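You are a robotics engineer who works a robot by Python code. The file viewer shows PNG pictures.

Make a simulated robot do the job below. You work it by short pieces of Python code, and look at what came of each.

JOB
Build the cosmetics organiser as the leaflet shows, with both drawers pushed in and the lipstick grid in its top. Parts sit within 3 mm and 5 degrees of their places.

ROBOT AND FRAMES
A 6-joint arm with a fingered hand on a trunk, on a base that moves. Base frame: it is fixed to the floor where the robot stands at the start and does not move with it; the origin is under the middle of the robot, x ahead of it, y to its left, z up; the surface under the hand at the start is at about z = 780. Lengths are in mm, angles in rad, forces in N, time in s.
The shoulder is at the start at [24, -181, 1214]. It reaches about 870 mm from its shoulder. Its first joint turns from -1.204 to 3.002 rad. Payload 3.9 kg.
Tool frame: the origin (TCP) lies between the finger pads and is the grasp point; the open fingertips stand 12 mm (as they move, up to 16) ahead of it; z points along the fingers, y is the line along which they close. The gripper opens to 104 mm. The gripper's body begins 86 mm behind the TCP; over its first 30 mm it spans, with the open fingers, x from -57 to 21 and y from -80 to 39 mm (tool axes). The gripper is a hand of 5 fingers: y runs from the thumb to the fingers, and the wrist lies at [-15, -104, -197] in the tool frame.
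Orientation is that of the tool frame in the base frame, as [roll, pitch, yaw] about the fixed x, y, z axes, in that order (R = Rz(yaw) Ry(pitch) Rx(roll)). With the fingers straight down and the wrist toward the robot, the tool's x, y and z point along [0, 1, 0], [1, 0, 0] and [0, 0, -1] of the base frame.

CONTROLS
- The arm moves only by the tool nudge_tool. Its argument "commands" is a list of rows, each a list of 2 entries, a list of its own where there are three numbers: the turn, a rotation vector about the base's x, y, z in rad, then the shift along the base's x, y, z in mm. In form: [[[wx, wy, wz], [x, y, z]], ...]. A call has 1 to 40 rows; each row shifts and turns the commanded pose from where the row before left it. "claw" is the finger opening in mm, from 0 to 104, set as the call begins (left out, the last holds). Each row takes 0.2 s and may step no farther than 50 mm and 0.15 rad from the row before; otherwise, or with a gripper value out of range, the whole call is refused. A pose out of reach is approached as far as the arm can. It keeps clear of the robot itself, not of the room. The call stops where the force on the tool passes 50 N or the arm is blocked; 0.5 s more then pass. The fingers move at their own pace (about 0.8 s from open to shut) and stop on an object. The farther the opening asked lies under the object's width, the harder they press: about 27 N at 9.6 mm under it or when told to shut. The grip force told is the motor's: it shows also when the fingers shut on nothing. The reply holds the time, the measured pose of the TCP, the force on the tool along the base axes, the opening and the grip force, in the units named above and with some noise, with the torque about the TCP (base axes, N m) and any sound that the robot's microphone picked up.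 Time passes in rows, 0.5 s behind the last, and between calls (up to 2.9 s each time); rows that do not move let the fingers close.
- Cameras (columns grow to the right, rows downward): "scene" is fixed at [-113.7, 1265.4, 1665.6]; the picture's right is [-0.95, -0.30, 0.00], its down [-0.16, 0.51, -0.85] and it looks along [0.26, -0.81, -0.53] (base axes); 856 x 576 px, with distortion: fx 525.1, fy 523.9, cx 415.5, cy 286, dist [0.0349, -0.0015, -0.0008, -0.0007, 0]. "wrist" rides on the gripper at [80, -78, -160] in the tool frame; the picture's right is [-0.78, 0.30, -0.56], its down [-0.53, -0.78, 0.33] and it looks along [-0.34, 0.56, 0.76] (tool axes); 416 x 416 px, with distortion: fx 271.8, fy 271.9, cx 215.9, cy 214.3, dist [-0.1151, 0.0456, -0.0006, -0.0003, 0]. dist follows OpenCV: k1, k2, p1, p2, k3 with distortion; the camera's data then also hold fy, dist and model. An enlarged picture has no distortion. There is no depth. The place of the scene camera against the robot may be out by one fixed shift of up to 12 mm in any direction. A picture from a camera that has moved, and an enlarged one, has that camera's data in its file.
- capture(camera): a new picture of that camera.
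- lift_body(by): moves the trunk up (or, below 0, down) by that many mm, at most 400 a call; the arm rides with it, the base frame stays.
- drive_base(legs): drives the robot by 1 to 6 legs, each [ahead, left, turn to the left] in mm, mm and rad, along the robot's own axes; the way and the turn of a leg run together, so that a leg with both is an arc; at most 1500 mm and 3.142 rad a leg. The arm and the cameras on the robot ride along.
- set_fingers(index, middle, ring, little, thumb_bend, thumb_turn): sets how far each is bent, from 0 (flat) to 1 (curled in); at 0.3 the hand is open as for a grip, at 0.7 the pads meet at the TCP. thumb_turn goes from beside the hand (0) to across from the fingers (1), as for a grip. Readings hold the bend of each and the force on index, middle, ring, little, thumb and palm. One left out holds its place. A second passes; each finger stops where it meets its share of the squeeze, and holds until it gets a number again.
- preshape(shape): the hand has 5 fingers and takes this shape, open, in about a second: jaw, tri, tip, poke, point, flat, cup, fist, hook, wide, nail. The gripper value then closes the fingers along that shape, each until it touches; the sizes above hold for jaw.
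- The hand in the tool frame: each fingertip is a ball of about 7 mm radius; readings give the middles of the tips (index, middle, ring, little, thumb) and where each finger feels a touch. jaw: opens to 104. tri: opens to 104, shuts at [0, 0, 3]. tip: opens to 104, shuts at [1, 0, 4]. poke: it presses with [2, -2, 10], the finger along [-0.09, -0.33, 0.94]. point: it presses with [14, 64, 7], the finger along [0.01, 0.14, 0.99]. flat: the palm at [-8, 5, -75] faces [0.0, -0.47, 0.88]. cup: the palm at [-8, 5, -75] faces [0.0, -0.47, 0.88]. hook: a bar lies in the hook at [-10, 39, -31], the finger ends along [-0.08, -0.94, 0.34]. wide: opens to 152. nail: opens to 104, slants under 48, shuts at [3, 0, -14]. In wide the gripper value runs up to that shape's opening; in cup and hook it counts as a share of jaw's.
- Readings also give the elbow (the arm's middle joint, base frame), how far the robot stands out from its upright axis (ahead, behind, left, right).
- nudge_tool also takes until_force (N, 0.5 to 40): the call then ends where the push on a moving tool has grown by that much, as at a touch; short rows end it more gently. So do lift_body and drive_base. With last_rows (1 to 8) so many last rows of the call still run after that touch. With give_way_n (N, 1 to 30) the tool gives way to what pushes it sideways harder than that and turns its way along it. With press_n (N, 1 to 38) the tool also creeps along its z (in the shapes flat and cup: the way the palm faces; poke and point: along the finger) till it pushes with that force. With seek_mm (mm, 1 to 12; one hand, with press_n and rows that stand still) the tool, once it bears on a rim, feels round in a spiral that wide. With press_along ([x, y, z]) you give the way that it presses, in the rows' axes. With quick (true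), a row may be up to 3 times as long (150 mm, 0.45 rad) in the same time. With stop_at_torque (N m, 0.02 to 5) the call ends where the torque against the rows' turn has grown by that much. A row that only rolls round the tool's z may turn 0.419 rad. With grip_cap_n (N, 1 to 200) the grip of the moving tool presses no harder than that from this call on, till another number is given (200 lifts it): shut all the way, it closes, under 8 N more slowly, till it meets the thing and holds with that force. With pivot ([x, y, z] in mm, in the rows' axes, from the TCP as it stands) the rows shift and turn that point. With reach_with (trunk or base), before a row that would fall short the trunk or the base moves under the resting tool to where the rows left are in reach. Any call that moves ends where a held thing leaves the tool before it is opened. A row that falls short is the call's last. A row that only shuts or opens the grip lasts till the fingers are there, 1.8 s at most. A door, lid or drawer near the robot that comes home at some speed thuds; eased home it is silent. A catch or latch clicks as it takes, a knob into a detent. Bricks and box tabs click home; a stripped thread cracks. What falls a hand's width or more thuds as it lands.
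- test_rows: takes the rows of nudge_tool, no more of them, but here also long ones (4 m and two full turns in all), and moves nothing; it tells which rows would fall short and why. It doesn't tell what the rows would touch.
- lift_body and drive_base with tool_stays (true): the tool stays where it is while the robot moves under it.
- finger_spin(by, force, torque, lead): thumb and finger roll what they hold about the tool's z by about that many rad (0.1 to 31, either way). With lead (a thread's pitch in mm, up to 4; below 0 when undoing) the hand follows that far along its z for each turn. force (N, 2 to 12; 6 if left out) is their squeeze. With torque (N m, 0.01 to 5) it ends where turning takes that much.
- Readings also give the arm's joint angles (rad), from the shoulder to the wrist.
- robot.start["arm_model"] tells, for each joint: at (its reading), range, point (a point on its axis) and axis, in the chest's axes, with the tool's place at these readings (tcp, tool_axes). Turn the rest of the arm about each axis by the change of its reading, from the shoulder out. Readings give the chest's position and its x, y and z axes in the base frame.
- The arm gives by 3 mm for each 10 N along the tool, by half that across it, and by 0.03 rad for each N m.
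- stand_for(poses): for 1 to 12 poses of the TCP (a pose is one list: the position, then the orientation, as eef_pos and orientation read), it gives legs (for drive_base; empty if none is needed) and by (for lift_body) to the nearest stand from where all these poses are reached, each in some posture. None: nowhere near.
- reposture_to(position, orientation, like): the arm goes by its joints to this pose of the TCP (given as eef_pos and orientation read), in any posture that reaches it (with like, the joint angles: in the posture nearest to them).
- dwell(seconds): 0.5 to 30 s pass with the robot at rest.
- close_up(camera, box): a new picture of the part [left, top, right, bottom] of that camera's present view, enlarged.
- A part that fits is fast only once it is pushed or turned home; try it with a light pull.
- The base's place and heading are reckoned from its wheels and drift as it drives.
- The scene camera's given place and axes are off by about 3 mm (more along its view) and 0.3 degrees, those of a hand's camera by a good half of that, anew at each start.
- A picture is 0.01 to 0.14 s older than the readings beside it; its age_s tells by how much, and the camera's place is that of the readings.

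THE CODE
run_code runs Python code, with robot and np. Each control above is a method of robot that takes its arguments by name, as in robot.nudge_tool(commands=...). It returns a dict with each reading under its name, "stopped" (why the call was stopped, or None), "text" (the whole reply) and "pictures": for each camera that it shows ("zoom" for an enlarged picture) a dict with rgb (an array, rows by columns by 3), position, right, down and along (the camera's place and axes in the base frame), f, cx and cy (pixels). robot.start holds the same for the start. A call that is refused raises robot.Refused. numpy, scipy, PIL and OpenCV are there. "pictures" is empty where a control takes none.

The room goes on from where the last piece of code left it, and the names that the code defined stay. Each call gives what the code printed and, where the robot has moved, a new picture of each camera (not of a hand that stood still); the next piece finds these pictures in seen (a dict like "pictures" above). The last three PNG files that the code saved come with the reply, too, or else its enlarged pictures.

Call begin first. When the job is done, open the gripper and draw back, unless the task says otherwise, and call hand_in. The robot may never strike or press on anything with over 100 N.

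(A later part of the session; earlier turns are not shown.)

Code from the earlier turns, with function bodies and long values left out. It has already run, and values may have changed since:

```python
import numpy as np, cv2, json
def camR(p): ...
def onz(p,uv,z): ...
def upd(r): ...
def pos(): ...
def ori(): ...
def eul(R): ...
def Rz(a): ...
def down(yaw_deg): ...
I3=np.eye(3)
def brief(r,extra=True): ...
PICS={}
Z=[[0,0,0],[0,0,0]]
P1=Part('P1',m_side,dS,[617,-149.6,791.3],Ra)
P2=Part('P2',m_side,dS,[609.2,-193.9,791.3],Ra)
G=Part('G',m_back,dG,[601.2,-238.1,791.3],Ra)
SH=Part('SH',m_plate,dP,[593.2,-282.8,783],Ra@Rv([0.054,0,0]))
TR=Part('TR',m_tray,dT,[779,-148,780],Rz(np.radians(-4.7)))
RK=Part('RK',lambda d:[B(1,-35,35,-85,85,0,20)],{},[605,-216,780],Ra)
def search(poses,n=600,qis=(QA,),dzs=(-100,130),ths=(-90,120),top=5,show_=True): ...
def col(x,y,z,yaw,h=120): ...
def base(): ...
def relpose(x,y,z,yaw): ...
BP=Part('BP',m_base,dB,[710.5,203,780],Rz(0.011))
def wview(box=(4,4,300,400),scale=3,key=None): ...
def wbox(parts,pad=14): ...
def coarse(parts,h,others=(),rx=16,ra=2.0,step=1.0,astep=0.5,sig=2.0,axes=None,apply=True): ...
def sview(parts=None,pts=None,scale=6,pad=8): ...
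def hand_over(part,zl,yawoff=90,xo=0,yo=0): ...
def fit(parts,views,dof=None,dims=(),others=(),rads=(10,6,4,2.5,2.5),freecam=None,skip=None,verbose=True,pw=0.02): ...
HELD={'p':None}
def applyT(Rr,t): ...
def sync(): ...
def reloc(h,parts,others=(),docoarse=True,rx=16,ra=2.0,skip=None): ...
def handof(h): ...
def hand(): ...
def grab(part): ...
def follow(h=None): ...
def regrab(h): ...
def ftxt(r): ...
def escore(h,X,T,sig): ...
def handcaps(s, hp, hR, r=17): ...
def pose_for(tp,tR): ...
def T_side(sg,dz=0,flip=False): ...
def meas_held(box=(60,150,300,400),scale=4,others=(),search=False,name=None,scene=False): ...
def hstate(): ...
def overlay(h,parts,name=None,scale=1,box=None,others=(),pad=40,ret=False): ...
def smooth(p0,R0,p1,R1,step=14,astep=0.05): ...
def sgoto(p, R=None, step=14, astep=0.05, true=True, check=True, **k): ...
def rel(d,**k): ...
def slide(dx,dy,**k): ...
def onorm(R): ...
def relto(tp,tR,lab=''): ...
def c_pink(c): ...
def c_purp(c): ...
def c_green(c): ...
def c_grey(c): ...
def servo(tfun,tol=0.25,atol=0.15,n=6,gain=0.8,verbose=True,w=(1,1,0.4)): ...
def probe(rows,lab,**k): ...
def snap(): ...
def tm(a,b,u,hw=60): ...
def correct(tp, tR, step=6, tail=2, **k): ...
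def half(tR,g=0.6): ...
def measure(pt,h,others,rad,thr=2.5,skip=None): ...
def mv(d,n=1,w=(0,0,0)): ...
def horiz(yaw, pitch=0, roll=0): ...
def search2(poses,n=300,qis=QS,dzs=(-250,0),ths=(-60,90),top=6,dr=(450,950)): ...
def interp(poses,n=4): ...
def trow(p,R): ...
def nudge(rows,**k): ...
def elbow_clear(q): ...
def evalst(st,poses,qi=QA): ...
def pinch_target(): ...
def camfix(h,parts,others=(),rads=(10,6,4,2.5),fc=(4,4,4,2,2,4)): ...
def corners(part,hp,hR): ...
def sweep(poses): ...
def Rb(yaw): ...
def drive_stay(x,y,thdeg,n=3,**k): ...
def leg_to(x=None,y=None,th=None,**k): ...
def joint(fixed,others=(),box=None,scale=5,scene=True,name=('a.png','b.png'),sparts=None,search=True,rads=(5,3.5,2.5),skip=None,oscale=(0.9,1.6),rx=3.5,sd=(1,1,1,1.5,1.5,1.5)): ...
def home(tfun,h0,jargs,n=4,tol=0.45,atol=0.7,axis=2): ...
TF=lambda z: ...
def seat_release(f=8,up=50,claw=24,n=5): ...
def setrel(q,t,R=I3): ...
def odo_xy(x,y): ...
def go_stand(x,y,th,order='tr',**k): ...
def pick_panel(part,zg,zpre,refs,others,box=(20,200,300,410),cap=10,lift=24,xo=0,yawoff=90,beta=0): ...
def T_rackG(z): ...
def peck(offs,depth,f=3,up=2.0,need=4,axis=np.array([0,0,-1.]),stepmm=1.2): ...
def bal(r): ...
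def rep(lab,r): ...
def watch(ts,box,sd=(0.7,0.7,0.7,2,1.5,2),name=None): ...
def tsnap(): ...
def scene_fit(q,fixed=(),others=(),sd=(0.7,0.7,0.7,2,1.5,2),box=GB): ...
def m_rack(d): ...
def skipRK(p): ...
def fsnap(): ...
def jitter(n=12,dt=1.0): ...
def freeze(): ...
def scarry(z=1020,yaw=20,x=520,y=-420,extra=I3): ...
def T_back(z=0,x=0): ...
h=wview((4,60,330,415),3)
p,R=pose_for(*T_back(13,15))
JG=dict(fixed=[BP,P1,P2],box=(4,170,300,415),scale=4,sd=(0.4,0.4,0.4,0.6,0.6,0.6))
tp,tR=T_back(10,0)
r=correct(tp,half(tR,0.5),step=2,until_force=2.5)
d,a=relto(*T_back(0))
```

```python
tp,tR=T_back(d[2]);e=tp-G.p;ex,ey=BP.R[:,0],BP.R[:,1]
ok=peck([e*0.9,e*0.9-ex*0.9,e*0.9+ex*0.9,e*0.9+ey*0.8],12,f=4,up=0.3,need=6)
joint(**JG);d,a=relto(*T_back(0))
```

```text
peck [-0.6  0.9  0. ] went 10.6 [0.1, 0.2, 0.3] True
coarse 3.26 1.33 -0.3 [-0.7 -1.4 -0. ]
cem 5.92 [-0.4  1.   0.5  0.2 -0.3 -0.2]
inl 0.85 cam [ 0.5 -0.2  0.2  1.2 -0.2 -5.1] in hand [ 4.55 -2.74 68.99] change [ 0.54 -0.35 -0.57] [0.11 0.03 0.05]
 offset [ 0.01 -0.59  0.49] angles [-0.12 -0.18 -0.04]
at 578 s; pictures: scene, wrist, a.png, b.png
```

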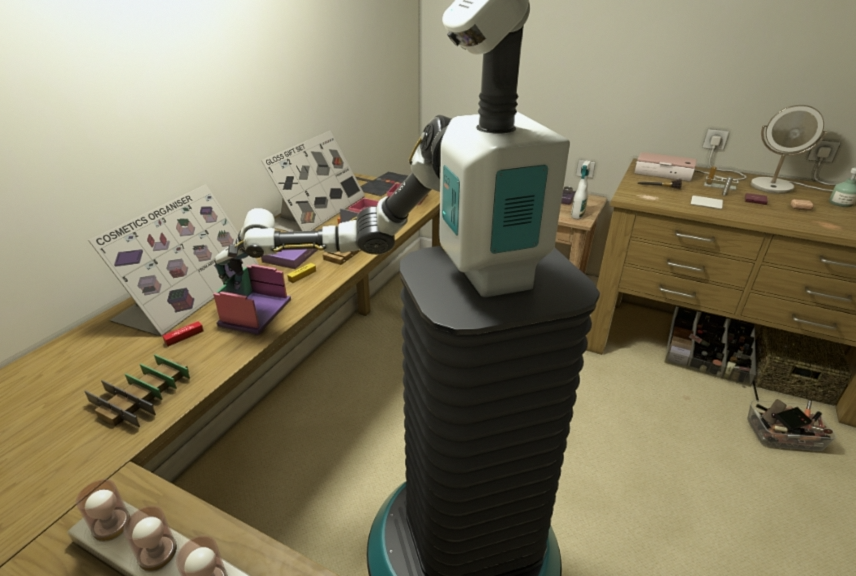

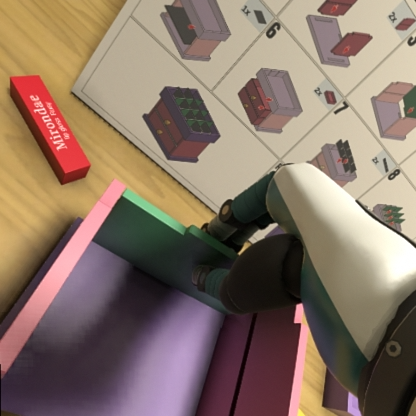

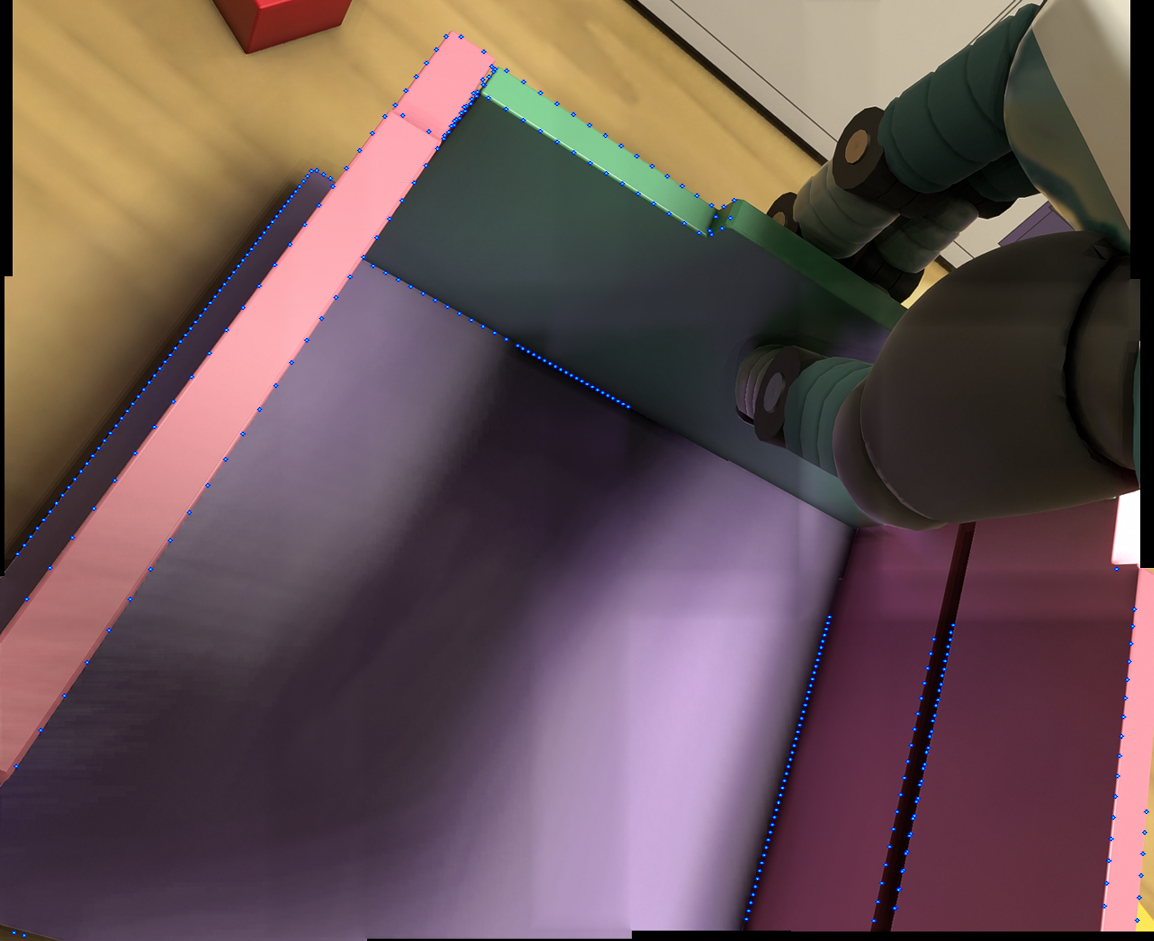

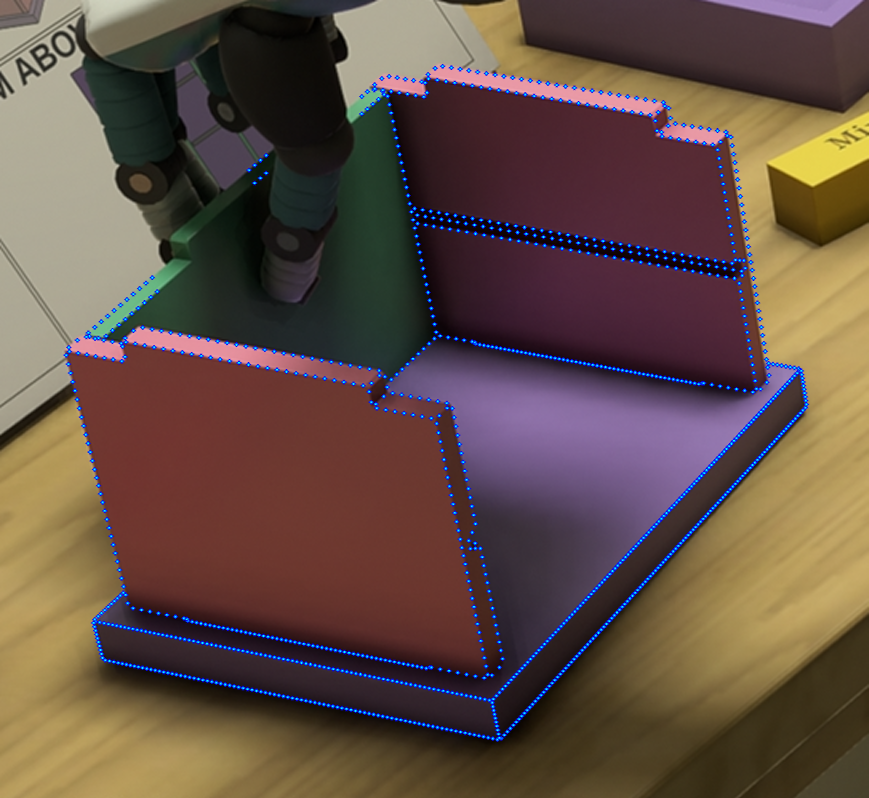

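```python
seat_release(f=7,up=60,claw=22,n=4)
setrel(G,[56.7,0,14.3],Rz(-np.pi/2))
VV_=[]
for (dx,dy,dz,yaw) in((10,-60,180,20),(70,-110,175,45)):
    sgoto(BP.p+[dx,dy,dz],down(yaw),step=18,astep=0.08);upd(robot.dwell(seconds=0.6))
    h=wview(wbox([BP,P1,P2,G]),4);Rr,t=coarse([BP],h,[P1,P2,G],rx=3,ra=0.5,step=0.4,apply=False);h2=dict(h);h2['position']=Rr.T@(h['position']-t);h2['right'],h2['down'],h2['along']=camR(h)@Rr;VV_.append(h2)
s=sview([BP,P1,P2,G],pad=6);handcaps(s,*hand())
vs=fit([BP,P1,P2,G],VV_+[s],dof={'P1':'xya','P2':'xya','G':'xyb'},freecam=[(2,2)]*2+[(2,0.3)],rads=(6,4,2.5))
for q in(P1,P2,G): print(q.name,(BP.R.T@(q.p-BP.p)).round(2),'top',(BP.R.T@(q.p+q.R@[0,0,96]-BP.p)).round(2))
overlay(vs[0],[BP,P1,P2,G],'a.png',1);overlay(vs[1],[BP,P1,P2,G],'b.png',1)
```

```text
pressed 0.8 [0.4, 1.2, 6.3]
t 584.1 pos [767.7 164.5 923.3] ori [178.5   0.5  88.2] F [0.4, 0.6, 0.8] M [0.03, 0.0, 0.01] gap 21.0 gf 0.1 stop None
coarse 3.45 2.08 0.0 [ 1.4 -0.2  0. ]
coarse 3.25 1.89 0.0 [0.2 2.2 0. ]
fit n 2400 med 0.27 inl 0.86
   P1 [710.71  94.05 795.18] rpy [ -0.24   0.   177.6 ] sd [0.06 0.07 0.1 ]
   P2 [717.1  248.89 795.77] rpy [ 0.03 -0.01 -2.4 ] sd [0.07 0.05 0.07]
   G [769.88 169.21 795.48] rpy [ -0.27   0.2  -92.4 ] sd [0.14 0.07 0.16]
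   cam 0 [ 0.5  -1.09  1.23  2.7   0.81 -1.72]
   cam 1 [-0.35 -0.1   1.47  2.29  0.04 -0.87]
   cam 2 [-0.    0.22  0.07 -0.07  0.05  0.02]
P1 [  0.34 -77.54  14.3 ] top [  0.34 -77.58 110.3 ]
P2 [ 0.24 77.43 14.3 ] top [  0.22  77.75 110.3 ]
G [56.31  0.03 14.3 ] top [ 56.77   0.05 110.3 ]
at 590 s; pictures: scene, wrist, a.png, b.png
```

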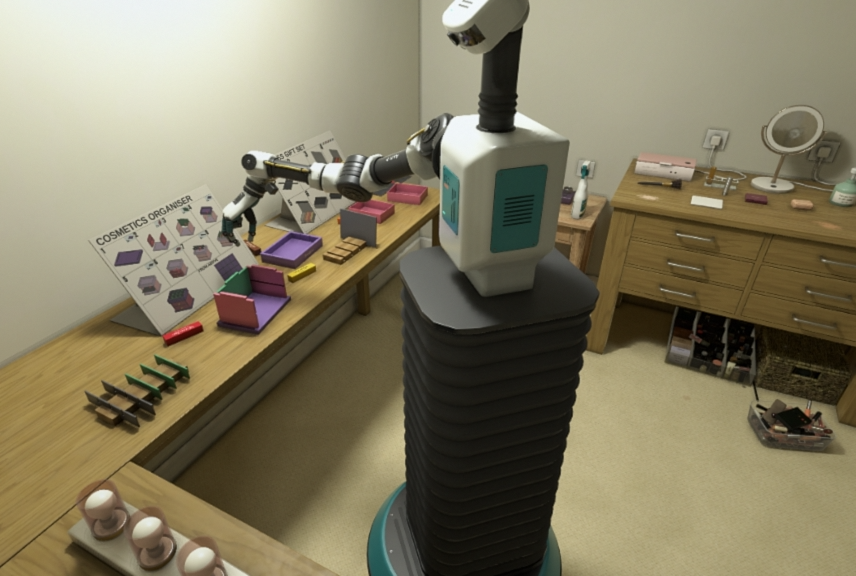

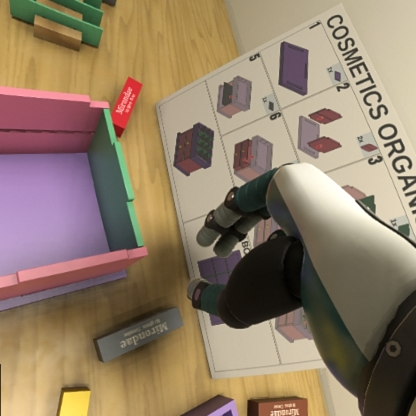

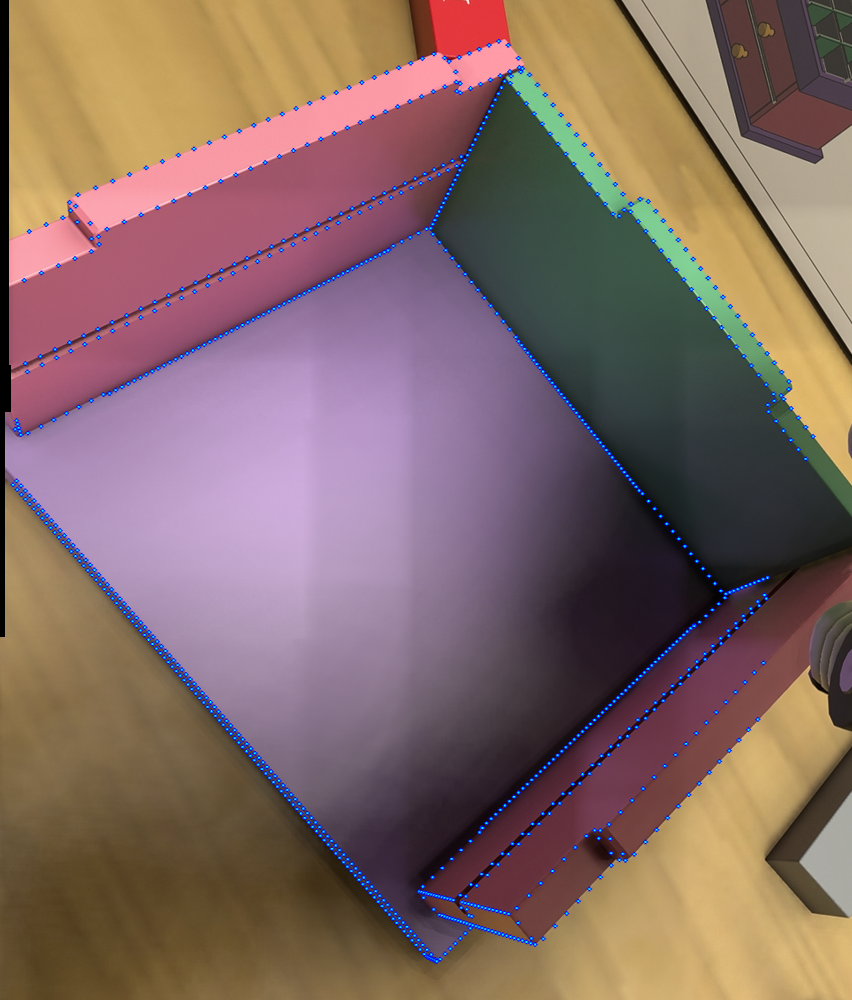

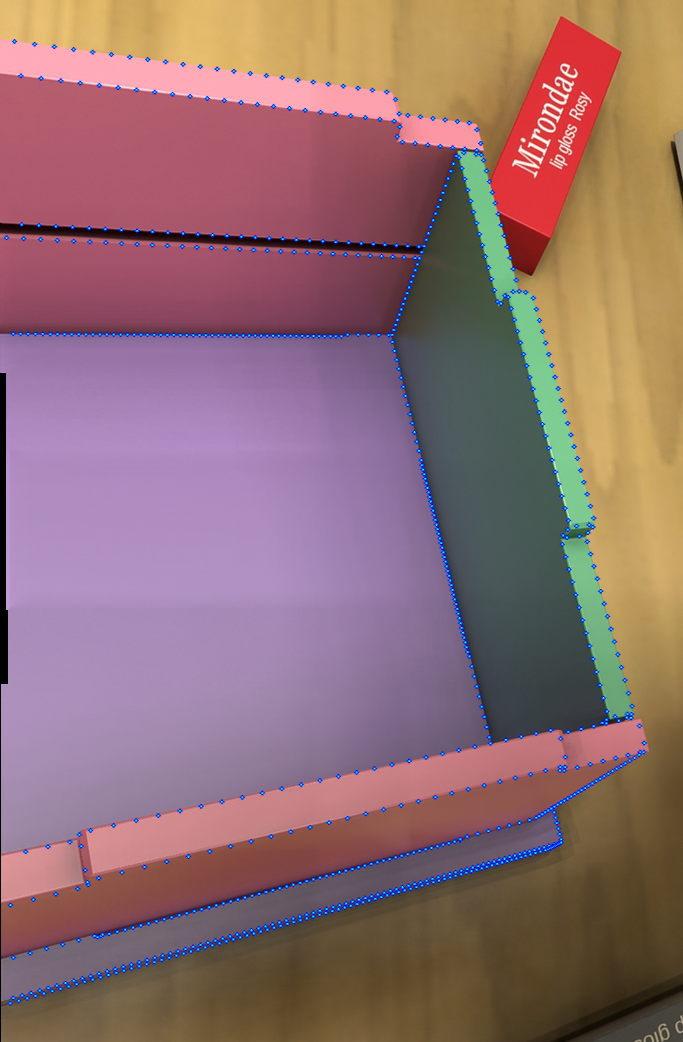

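```python
sync()
o=search(col(780,-145,812,-4.6,150)+col(709,210,950,0,-30),900,dzs=(0,0),ths=(-30,50),top=6)
for uv in((765,147),(960,238),(744,193)): print('brown',onz(PICS['w1h'],uv,802).round())
```

```text
m 0.51 s 49 st 23 63 43deg dz 0 [ 0.25  0.72  0.    0.89  0.37 -0.72  0.57] elbow [ 373. -163. 1091.]
  m 0.39 s 47 st 49 154 34deg dz 0 [ 0.36  0.69  0.    0.8   0.49 -0.69  0.29] elbow [ 378. -105. 1098.]
  m 0.53 s 44 st -14 -27 49deg dz 0 [ 0.43  0.66  0.    0.68  0.25 -0.7   0.62] elbow [ 377. -172. 1101.]
  m 0.48 s 42 st 5 52 41deg dz 0 [ 0.47  0.64  0.    0.67  0.32 -0.68  0.44] elbow [ 377. -134. 1103.]
  m 0.34 s 56 st 18 3 38deg dz 0 [ 0.5   0.52  0.    0.75  0.14 -0.75  0.53] elbow [ 373. -164. 1087.]
  m 0.41 s 39 st 26 -99 50deg dz 0 [ 0.29  0.58  0.    0.98  0.08 -0.87  0.84] elbow [ 384. -245. 1069.]
brown [891. -94. 802.]
brown [ 968. -158.  802.]
brown [ 860. -112.  802.]
at 590 s; pictures: none, as the robot has not moved
```

```python
scarry(1040);go_stand(30,30,42)
upd(robot.preshape(shape='wide'));nudge([Z]*2,claw=150,grip_cap_n=200)
HANDPOLY=np.array([(215,165),(250,140),(275,148),(315,155),(420,245),(420,420),(330,420),(300,325),(240,362),(190,412),(140,412),(140,370),(200,298),(232,255),(240,232),(215,205)],float);HP_W150=HANDPOLY.copy()
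p,R=hand_over(TR,130,0,xo=0,yo=-25);print(trow(p,R));sgoto(p,R,step=20,astep=0.08);upd(robot.dwell(seconds=0.6))
h=wview((4,100,330,415),3);reloc(h,[TR],[SH,RK],rx=16,ra=3);overlay(h,[TR],'a.png',1,box=[0,0,1100,1100])
```

```text
t 598.2 pos [ 693.8   24.8 1038.6] ori [-179.9    0.1  149.4] F [-0.8, 0.6, -0.6] M [0.01, 0.04, -0.01] gap 21.0 gf 0.0 stop None
   q [0.447, 0.745, 0.0, 1.663, 0.941, -1.457, -0.25] base [25.1, 26.5, 0.684] ff [0.0, 0.0, 0.0, 0.1, 0.1, 0.0] chest [5.3, 3.1, 1326.4]
every row is in reach
coarse 3.11 0.87 0.0 [-1. -4. -0.]
fit n 416 med 0.31 inl 0.73
   cam 0 [-0.79 -0.92  0.61  2.19 -1.76  3.14]
reloc: moved [-0.9 -3.9 -0.4] TR [ 769.4 -189.3  778.9] [-0.14  0.09 -7.17]
at 605 s; pictures: scene, wrist, a.png
```

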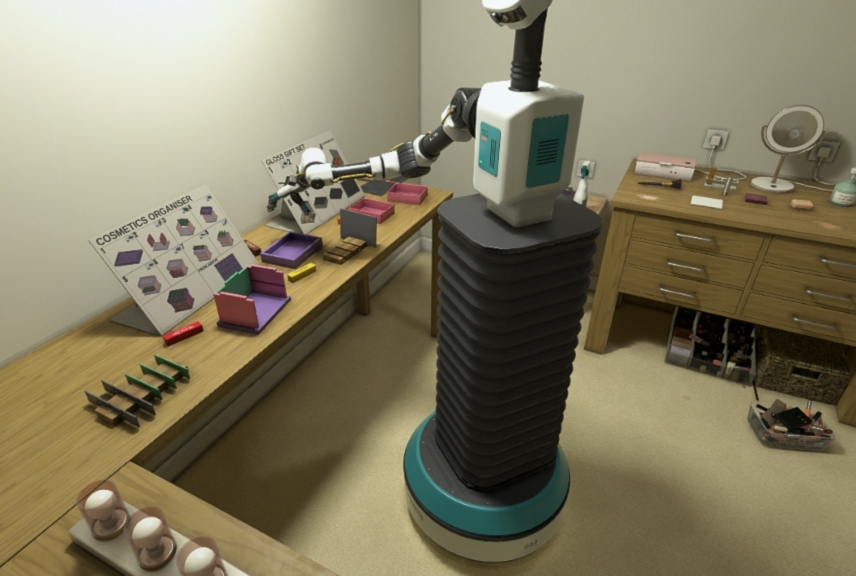

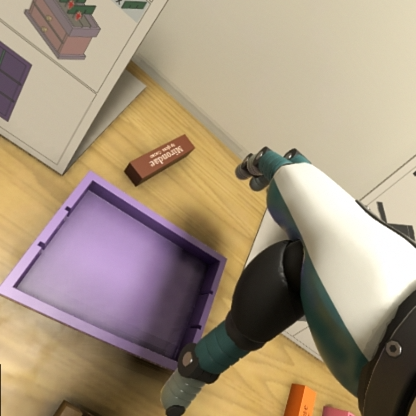

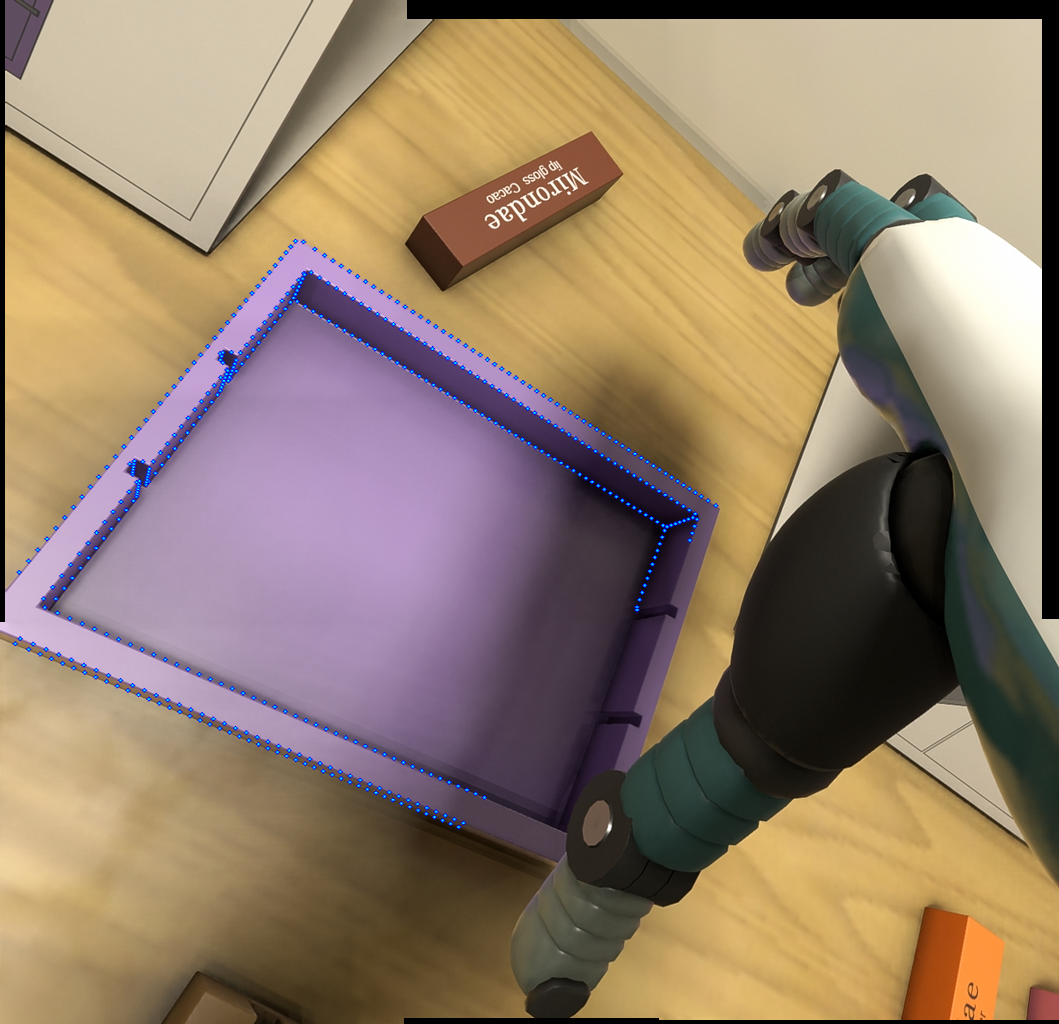

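```python
print(TR.R.T@(onz(h,(443,290),780)-TR.p))
p,R=hand_over(TR,55,0,yo=5);sgoto(p,R,step=12);upd(robot.dwell(seconds=0.5))
TB=(4,100,330,415)
h=wview(TB,3);Rr,t=coarse([TR],h,rx=3,ra=0.5,step=0.4,apply=False);applyT(Rr,t);reloc(h,[TR],docoarse=False)
hp,hR=handof(h);p,R=hand_over(TR,21.5,0,yo=5);r=nudge(smooth(hp,hR,p,R,5),until_force=3);brief(r,False)
if not r['stopped']:
    r=nudge([Z]*6,claw=115,grip_cap_n=14);brief(r,False);ftxt(r)
    r=upd(robot.set_fingers(little=0.1));ftxt(r);grab(TR)
    r=nudge(mv([0,0,7],5)+[Z]*4);brief(r,False);ftxt(r);print([l for l in r['text'].split('\n') if 'mean' in l])
    watch([0,3],TB,sd=(1.5,1.5,1.5,1.5,1.5,1.5),name=('a.png','b.png'));print(TR.p,np.degrees(eul(TR.R)))
```

```text
[99.946 41.626  1.311]
coarse 3.06 1.53 0.0 [-0.2 -0.6 -0. ]
fit n 264 med 0.22 inl 0.91
   cam 0 [-0.13 -0.54 -1.65  1.04 -1.12  1.92]
reloc: moved [-0.3  0.2  1.7] TR [ 768.9 -189.7  780.6] [-0.21  0.14 -7.28]
t 610.0 pos [ 768.8 -184.1  802.1] ori [180.   -0.1  82.7] F [-0.6, -0.3, -0.4] M [-0.01, -0.05, -0.01] gap 149.3 gf 0.1 stop None
t 612.1 pos [ 770.6 -183.5  804.2] ori [-180.    -0.2   82.7] F [-0.9, -0.1, 3.1] M [0.04, 0.17, -0.02] gap 128.8 gf 13.4 stop None
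   tips [[5.6, 72.3, -5.1], [-10.6, 71.8, -4.1], [-26.6, 71.1, -7.6], [-43.5, 63.3, -22.9], [0.3, -72.8, -6.4]] ff [10.1, 3.6, 2.9, 0.0, 16.9, 0.0] bend [0.23, 0.23, 0.22, 0.23, 0.0, 1.0] ['touch: [[5.7, 66.6, -11.8], [-11.5, 65.7, -3.9], [-26.7, 65.7, -9.9], -, [-0.4, -66.0, -12.1]]']
   tips [[5.9, 72.8, -5.0], [-10.6, 71.8, -4.1], [-26.6, 71.1, -7.6], [-49.7, 68.9, -27.4], [-0.8, -74.3, -6.7]] ff [6.1, 4.1, 3.4, 0.0, 13.8, 0.0] bend [0.22, 0.23, 0.22, 0.14, 0.0, 1.0] ['touch: [[6.1, 66.2, -11.3], [-11.1, 65.7, -3.7], [-27.3, 65.7, -9.9], -, [0.0, -66.6, -12.3]]']
t 614.9 pos [ 768.1 -185.5  807.8] ori [-180.    -0.2   82.7] F [0.2, -0.7, -2.9] M [0.03, 0.08, 0.0] gap 129.7 gf 9.5 stop None
   tips [[6.3, 71.4, -4.1], [-10.8, 70.1, -3.1], [-26.6, 70.3, -6.0], [-48.8, 71.3, -29.6], [-0.8, -74.3, -6.7]] ff [4.2, 3.2, 2.3, 0.0, 9.2, 0.1] bend [0.23, 0.24, 0.23, 0.1, 0.0, 1.0] ['touch: [[6.3, 65.6, -11.2], [-11.1, 64.8, -2.8], [-27.5, 64.7, -8.0], -, [0.1, -67.3, -6.7]]']
['mean force: [-0.38, 0.18, -3.81]']
cem 4.85 [-0.4  0.9 -2.   0.  -1.9  0.1]
in hand [-4.55 -0.31 25.23] change [0.83 0.2  2.33] [-1.66  0.24  0.05]
   t 614.9 state [ -1.04  -1.48 -89.93] [4.2, 3.2, 2.3, 0.0, 9.2, 0.1] inl 0.86
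cem 4.88 [-0.1  0.1  0.3  0.2 -0.1  0.2]
in hand [-4.56 -0.32 25.28] change [-0.01 -0.01  0.05] [-0.02  0.01  0.01]
   t 617.9 state [ -1.06  -1.49 -89.93] [4.3, 3.4, 2.4, 0.1, 9.1, 0.1] inl 0.90
[ 769.12  -187.821  781.078] [-0.136 -1.595 -7.39 ]
at 618 s; pictures: scene, wrist, a.png, b.png
```

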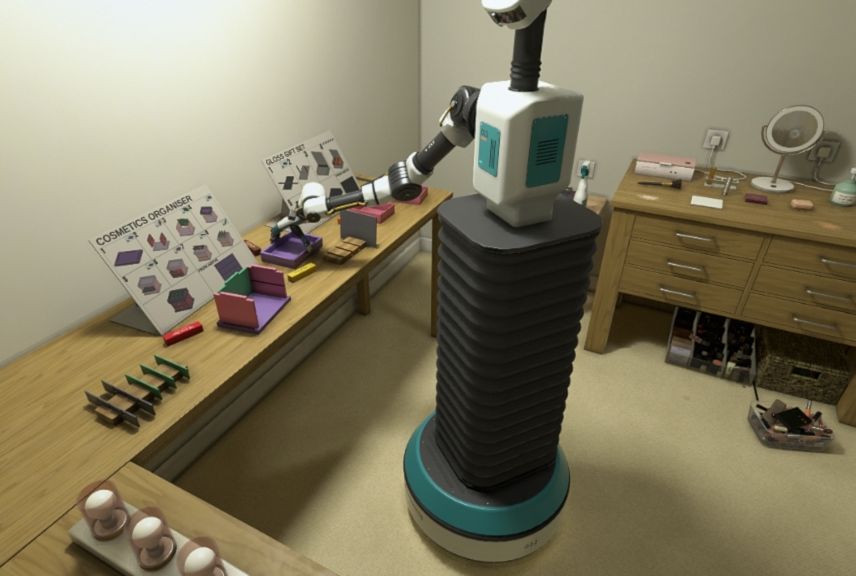

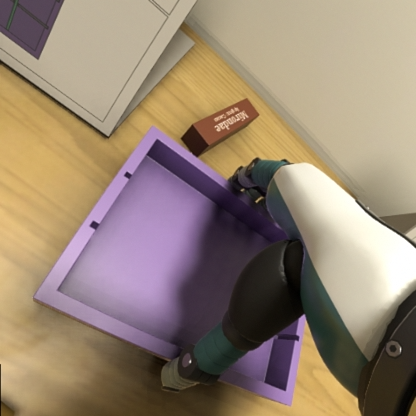

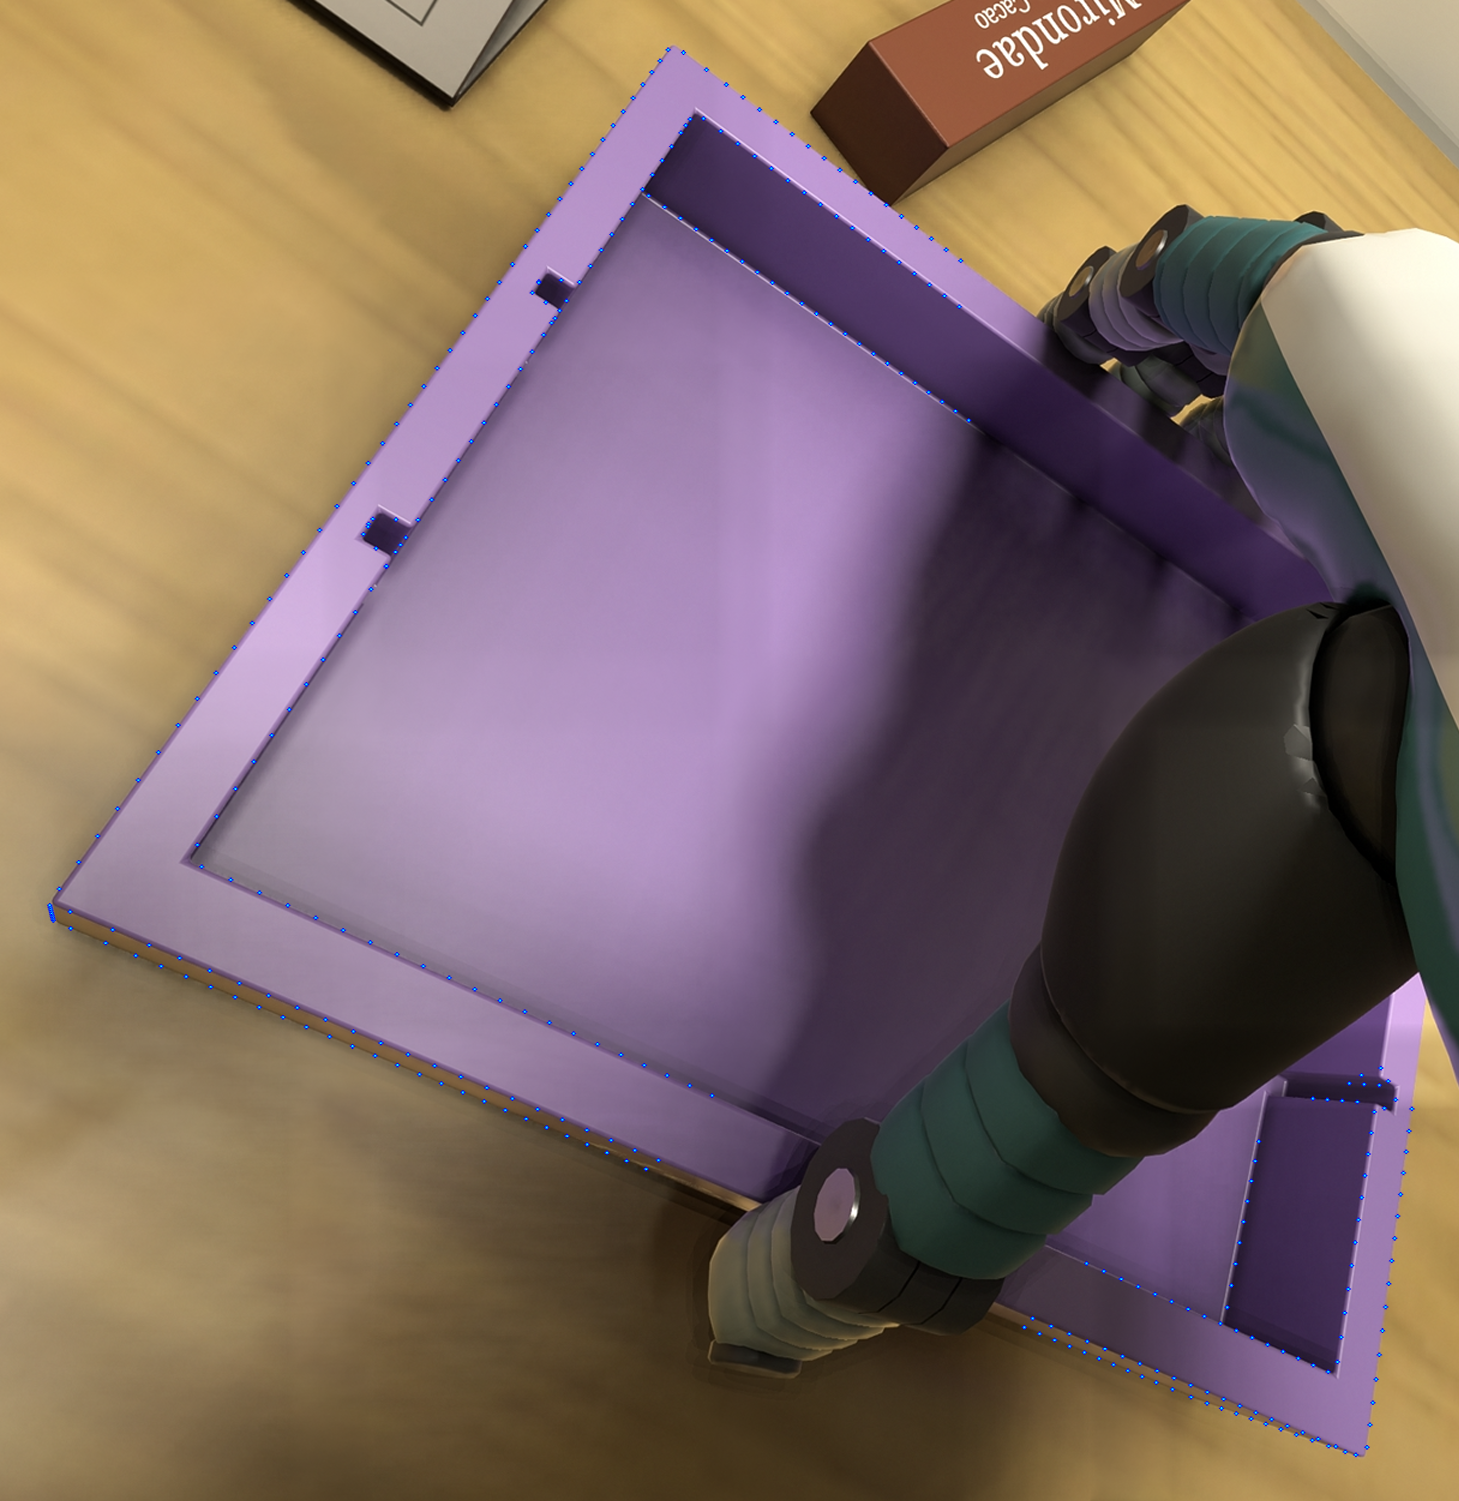

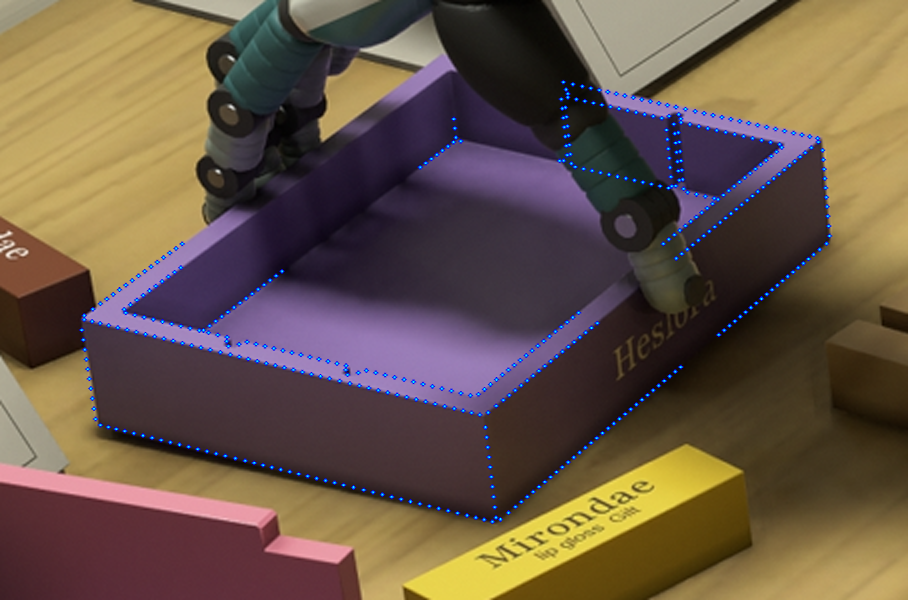

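```python
import inspect
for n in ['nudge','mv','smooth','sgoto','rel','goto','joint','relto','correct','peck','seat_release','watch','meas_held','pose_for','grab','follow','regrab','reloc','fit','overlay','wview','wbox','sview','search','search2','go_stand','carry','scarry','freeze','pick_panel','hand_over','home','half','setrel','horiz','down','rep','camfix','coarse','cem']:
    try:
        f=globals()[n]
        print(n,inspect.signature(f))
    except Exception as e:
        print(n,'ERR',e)
print(pos(),eul(ori()) if callable(eul) else None, base())
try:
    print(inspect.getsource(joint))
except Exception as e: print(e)
```

```text
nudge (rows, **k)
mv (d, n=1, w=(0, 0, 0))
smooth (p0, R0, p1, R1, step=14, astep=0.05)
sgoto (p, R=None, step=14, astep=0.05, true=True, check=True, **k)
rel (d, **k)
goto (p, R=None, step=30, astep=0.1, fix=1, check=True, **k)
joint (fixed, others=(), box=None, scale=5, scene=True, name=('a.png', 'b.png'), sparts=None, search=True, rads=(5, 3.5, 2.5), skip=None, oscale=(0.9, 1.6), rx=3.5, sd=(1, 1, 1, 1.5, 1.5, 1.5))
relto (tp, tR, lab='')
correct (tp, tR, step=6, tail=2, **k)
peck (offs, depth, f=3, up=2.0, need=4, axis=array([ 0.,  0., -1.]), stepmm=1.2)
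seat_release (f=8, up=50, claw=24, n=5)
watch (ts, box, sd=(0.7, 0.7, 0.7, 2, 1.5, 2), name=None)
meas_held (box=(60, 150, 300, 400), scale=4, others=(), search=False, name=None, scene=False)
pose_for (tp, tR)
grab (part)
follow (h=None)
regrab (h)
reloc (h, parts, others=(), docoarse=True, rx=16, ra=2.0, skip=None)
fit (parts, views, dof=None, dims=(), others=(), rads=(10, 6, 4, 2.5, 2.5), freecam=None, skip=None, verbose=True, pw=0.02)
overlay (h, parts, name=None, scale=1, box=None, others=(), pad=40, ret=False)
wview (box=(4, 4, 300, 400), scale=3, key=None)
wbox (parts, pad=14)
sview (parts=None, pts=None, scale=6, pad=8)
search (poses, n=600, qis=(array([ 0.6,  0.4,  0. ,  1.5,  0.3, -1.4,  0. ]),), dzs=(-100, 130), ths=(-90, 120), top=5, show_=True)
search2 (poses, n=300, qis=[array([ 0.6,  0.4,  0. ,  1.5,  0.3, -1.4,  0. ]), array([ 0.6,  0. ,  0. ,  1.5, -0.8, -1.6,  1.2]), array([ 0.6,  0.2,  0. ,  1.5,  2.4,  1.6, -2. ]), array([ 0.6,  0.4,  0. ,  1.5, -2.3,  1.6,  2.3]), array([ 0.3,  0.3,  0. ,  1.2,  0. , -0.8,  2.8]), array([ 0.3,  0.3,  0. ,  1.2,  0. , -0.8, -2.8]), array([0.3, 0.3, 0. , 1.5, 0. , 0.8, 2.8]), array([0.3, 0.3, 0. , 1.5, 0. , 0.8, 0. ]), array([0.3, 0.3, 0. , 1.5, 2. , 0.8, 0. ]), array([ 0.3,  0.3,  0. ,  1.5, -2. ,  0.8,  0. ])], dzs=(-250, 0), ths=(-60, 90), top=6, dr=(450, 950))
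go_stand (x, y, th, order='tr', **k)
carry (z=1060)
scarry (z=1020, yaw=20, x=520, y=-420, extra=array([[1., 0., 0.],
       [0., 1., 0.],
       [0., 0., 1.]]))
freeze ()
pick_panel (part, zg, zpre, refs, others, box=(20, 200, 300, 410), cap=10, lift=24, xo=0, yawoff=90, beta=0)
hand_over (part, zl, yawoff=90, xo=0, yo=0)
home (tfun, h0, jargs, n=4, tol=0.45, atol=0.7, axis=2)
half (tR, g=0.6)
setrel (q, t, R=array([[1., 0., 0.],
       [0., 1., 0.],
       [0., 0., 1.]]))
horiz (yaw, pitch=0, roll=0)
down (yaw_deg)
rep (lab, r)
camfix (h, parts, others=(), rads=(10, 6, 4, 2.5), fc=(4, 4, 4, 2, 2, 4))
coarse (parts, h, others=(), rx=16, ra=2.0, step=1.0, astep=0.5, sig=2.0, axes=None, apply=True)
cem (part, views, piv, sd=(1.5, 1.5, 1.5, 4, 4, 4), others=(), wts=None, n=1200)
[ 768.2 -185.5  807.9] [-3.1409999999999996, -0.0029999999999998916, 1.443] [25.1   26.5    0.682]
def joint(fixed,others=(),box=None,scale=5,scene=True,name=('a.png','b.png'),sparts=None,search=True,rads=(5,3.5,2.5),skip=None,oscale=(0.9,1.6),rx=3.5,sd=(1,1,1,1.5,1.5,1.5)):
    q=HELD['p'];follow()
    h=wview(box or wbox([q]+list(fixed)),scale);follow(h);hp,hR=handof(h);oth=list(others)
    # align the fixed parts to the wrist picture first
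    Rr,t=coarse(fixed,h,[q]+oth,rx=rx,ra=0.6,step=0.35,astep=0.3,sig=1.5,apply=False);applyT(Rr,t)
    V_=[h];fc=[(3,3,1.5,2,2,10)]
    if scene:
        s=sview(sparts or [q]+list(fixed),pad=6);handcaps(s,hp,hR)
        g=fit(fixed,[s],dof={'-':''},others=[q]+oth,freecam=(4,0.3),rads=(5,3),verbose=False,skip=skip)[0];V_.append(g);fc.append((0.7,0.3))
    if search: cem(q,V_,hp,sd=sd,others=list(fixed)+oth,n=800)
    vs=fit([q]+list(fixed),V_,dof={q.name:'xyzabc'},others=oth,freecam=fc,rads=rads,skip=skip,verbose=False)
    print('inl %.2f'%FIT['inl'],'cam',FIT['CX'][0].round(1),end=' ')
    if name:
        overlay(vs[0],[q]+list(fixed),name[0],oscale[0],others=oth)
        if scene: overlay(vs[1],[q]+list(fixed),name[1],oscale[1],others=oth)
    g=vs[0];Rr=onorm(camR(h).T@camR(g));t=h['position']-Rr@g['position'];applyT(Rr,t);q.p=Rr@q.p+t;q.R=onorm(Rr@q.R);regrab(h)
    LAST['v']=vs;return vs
at 618 s; pictures: none, as the robot has not moved
```

```python
h=wview(TB,3);follow(h)
overlay(h,[TR],'a.png',1.0)
s=sview([TR],pad=25)
overlay(s,[TR],'b.png',1.5)
r=robot.capture(camera='scene')
from PIL import Image
Image.fromarray(r['pictures']['scene']['rgb']).save('c.png')
print(TR.p,eul(TR.R),TR.dims, BP.p, eul(BP.R))
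```

```text
Traceback (most recent call last):
  File "code108", line 9, in <module>
    print(TR.p,eul(TR.R),TR.dims, BP.p, eul(BP.R))
                         ^^^^^^^
AttributeError: 'Part' object has no attribute 'dims'
at 618 s; pictures: a.png, b.png, c.png
```

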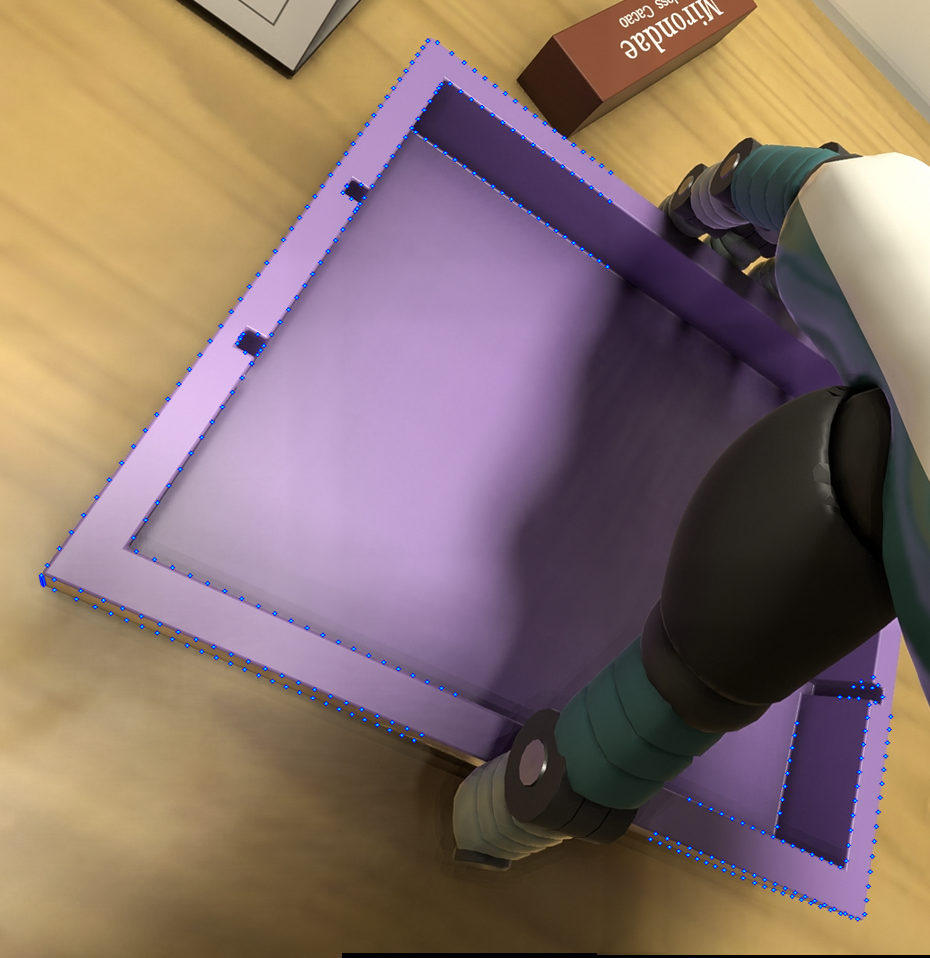

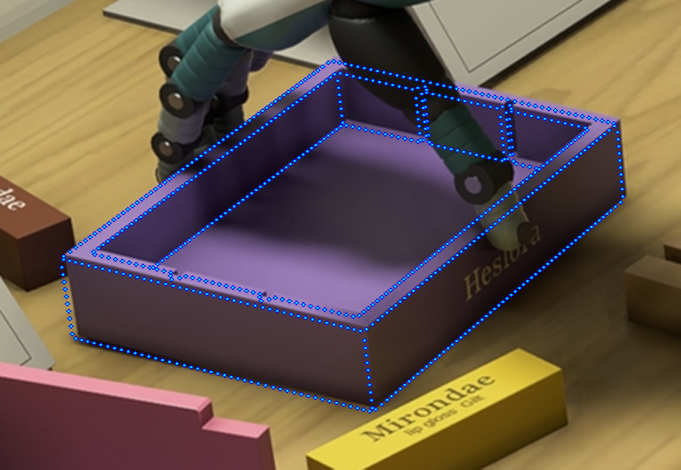

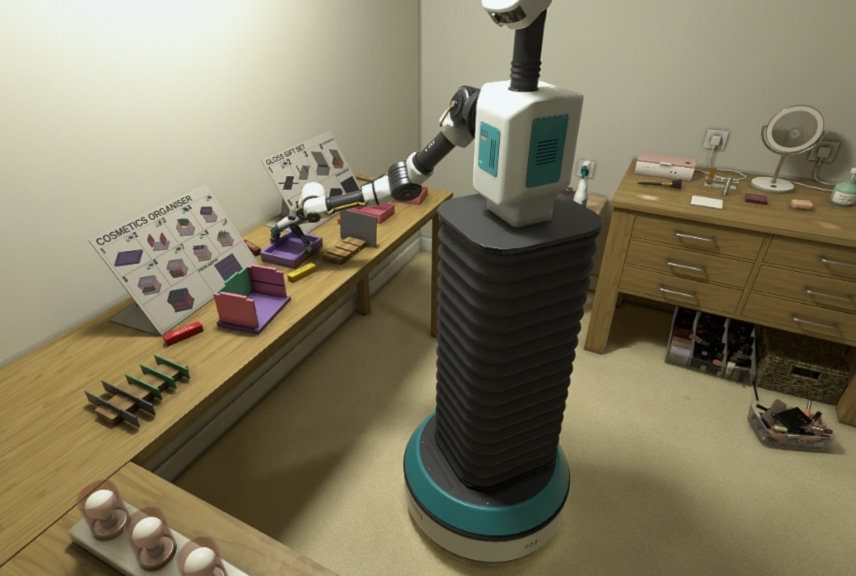

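```python
r=upd(robot.dwell(seconds=1));print(r['text'])
print(TR.p,np.degrees(eul(TR.R)),TR.__dict__.keys())
print(HELD['t'],np.degrees(eul(HELD['R'])))
```

```text
clock: 618.9
eef_pos: [768.2, -185.5, 807.9]
orientation: [-3.141, -0.003, 1.443]
force: [0.6, -0.7, -3.5]
mean force: [-0.2, -0.3, -2.92]
moment: [0.0, 0.07, -0.05]
finger_gap: 129.7
grasp_force: 10.0
shape: fingers
bend: [0.23, 0.24, 0.23, 0.1, 0.0, 1.0]
finger forces: [4.2, 3.4, 2.4, 0.0, 9.2, 0.0]
fingertips: [[6.3, 71.4, -4.1], [-10.8, 70.1, -3.1], [-26.6, 70.3, -6.0], [-48.8, 71.3, -29.6], [-0.8, -74.3, -6.7]]
touch: [[5.8, 64.6, -10.6], [-11.4, 65.7, -2.7], [-27.2, 64.6, -7.5], -, [-0.1, -66.6, -7.4]]
joint angles: [0.314, 0.644, 0.0, 0.89, 0.271, -0.752, 0.602]
elbow: [354.6, -193.2, 1083.8]
trunk travel left (down, up): [-429.0, 28.0]
robot x, y, heading: [25.1, 26.5, 0.682]
stands out: [510.0, 320.0, 290.0, 729.0]
chest position: [6.1, 1.9, 1326.4]
chest axes: [[0.7755, 0.6313, -0.0036], [-0.6313, 0.7755, 0.0044], [0.0056, -0.0011, 1.0]]
[ 769.12  -187.821  781.078] [-0.136 -1.595 -7.39 ] dict_keys(['name', 'fn', 'd', 'p', 'R', 'ds', 'S', 'ax', 'conc', 'col'])
[-4.557 -0.32  25.281] [179.729   1.627  90.062]
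at 619 s; pictures: scene, wrist
```

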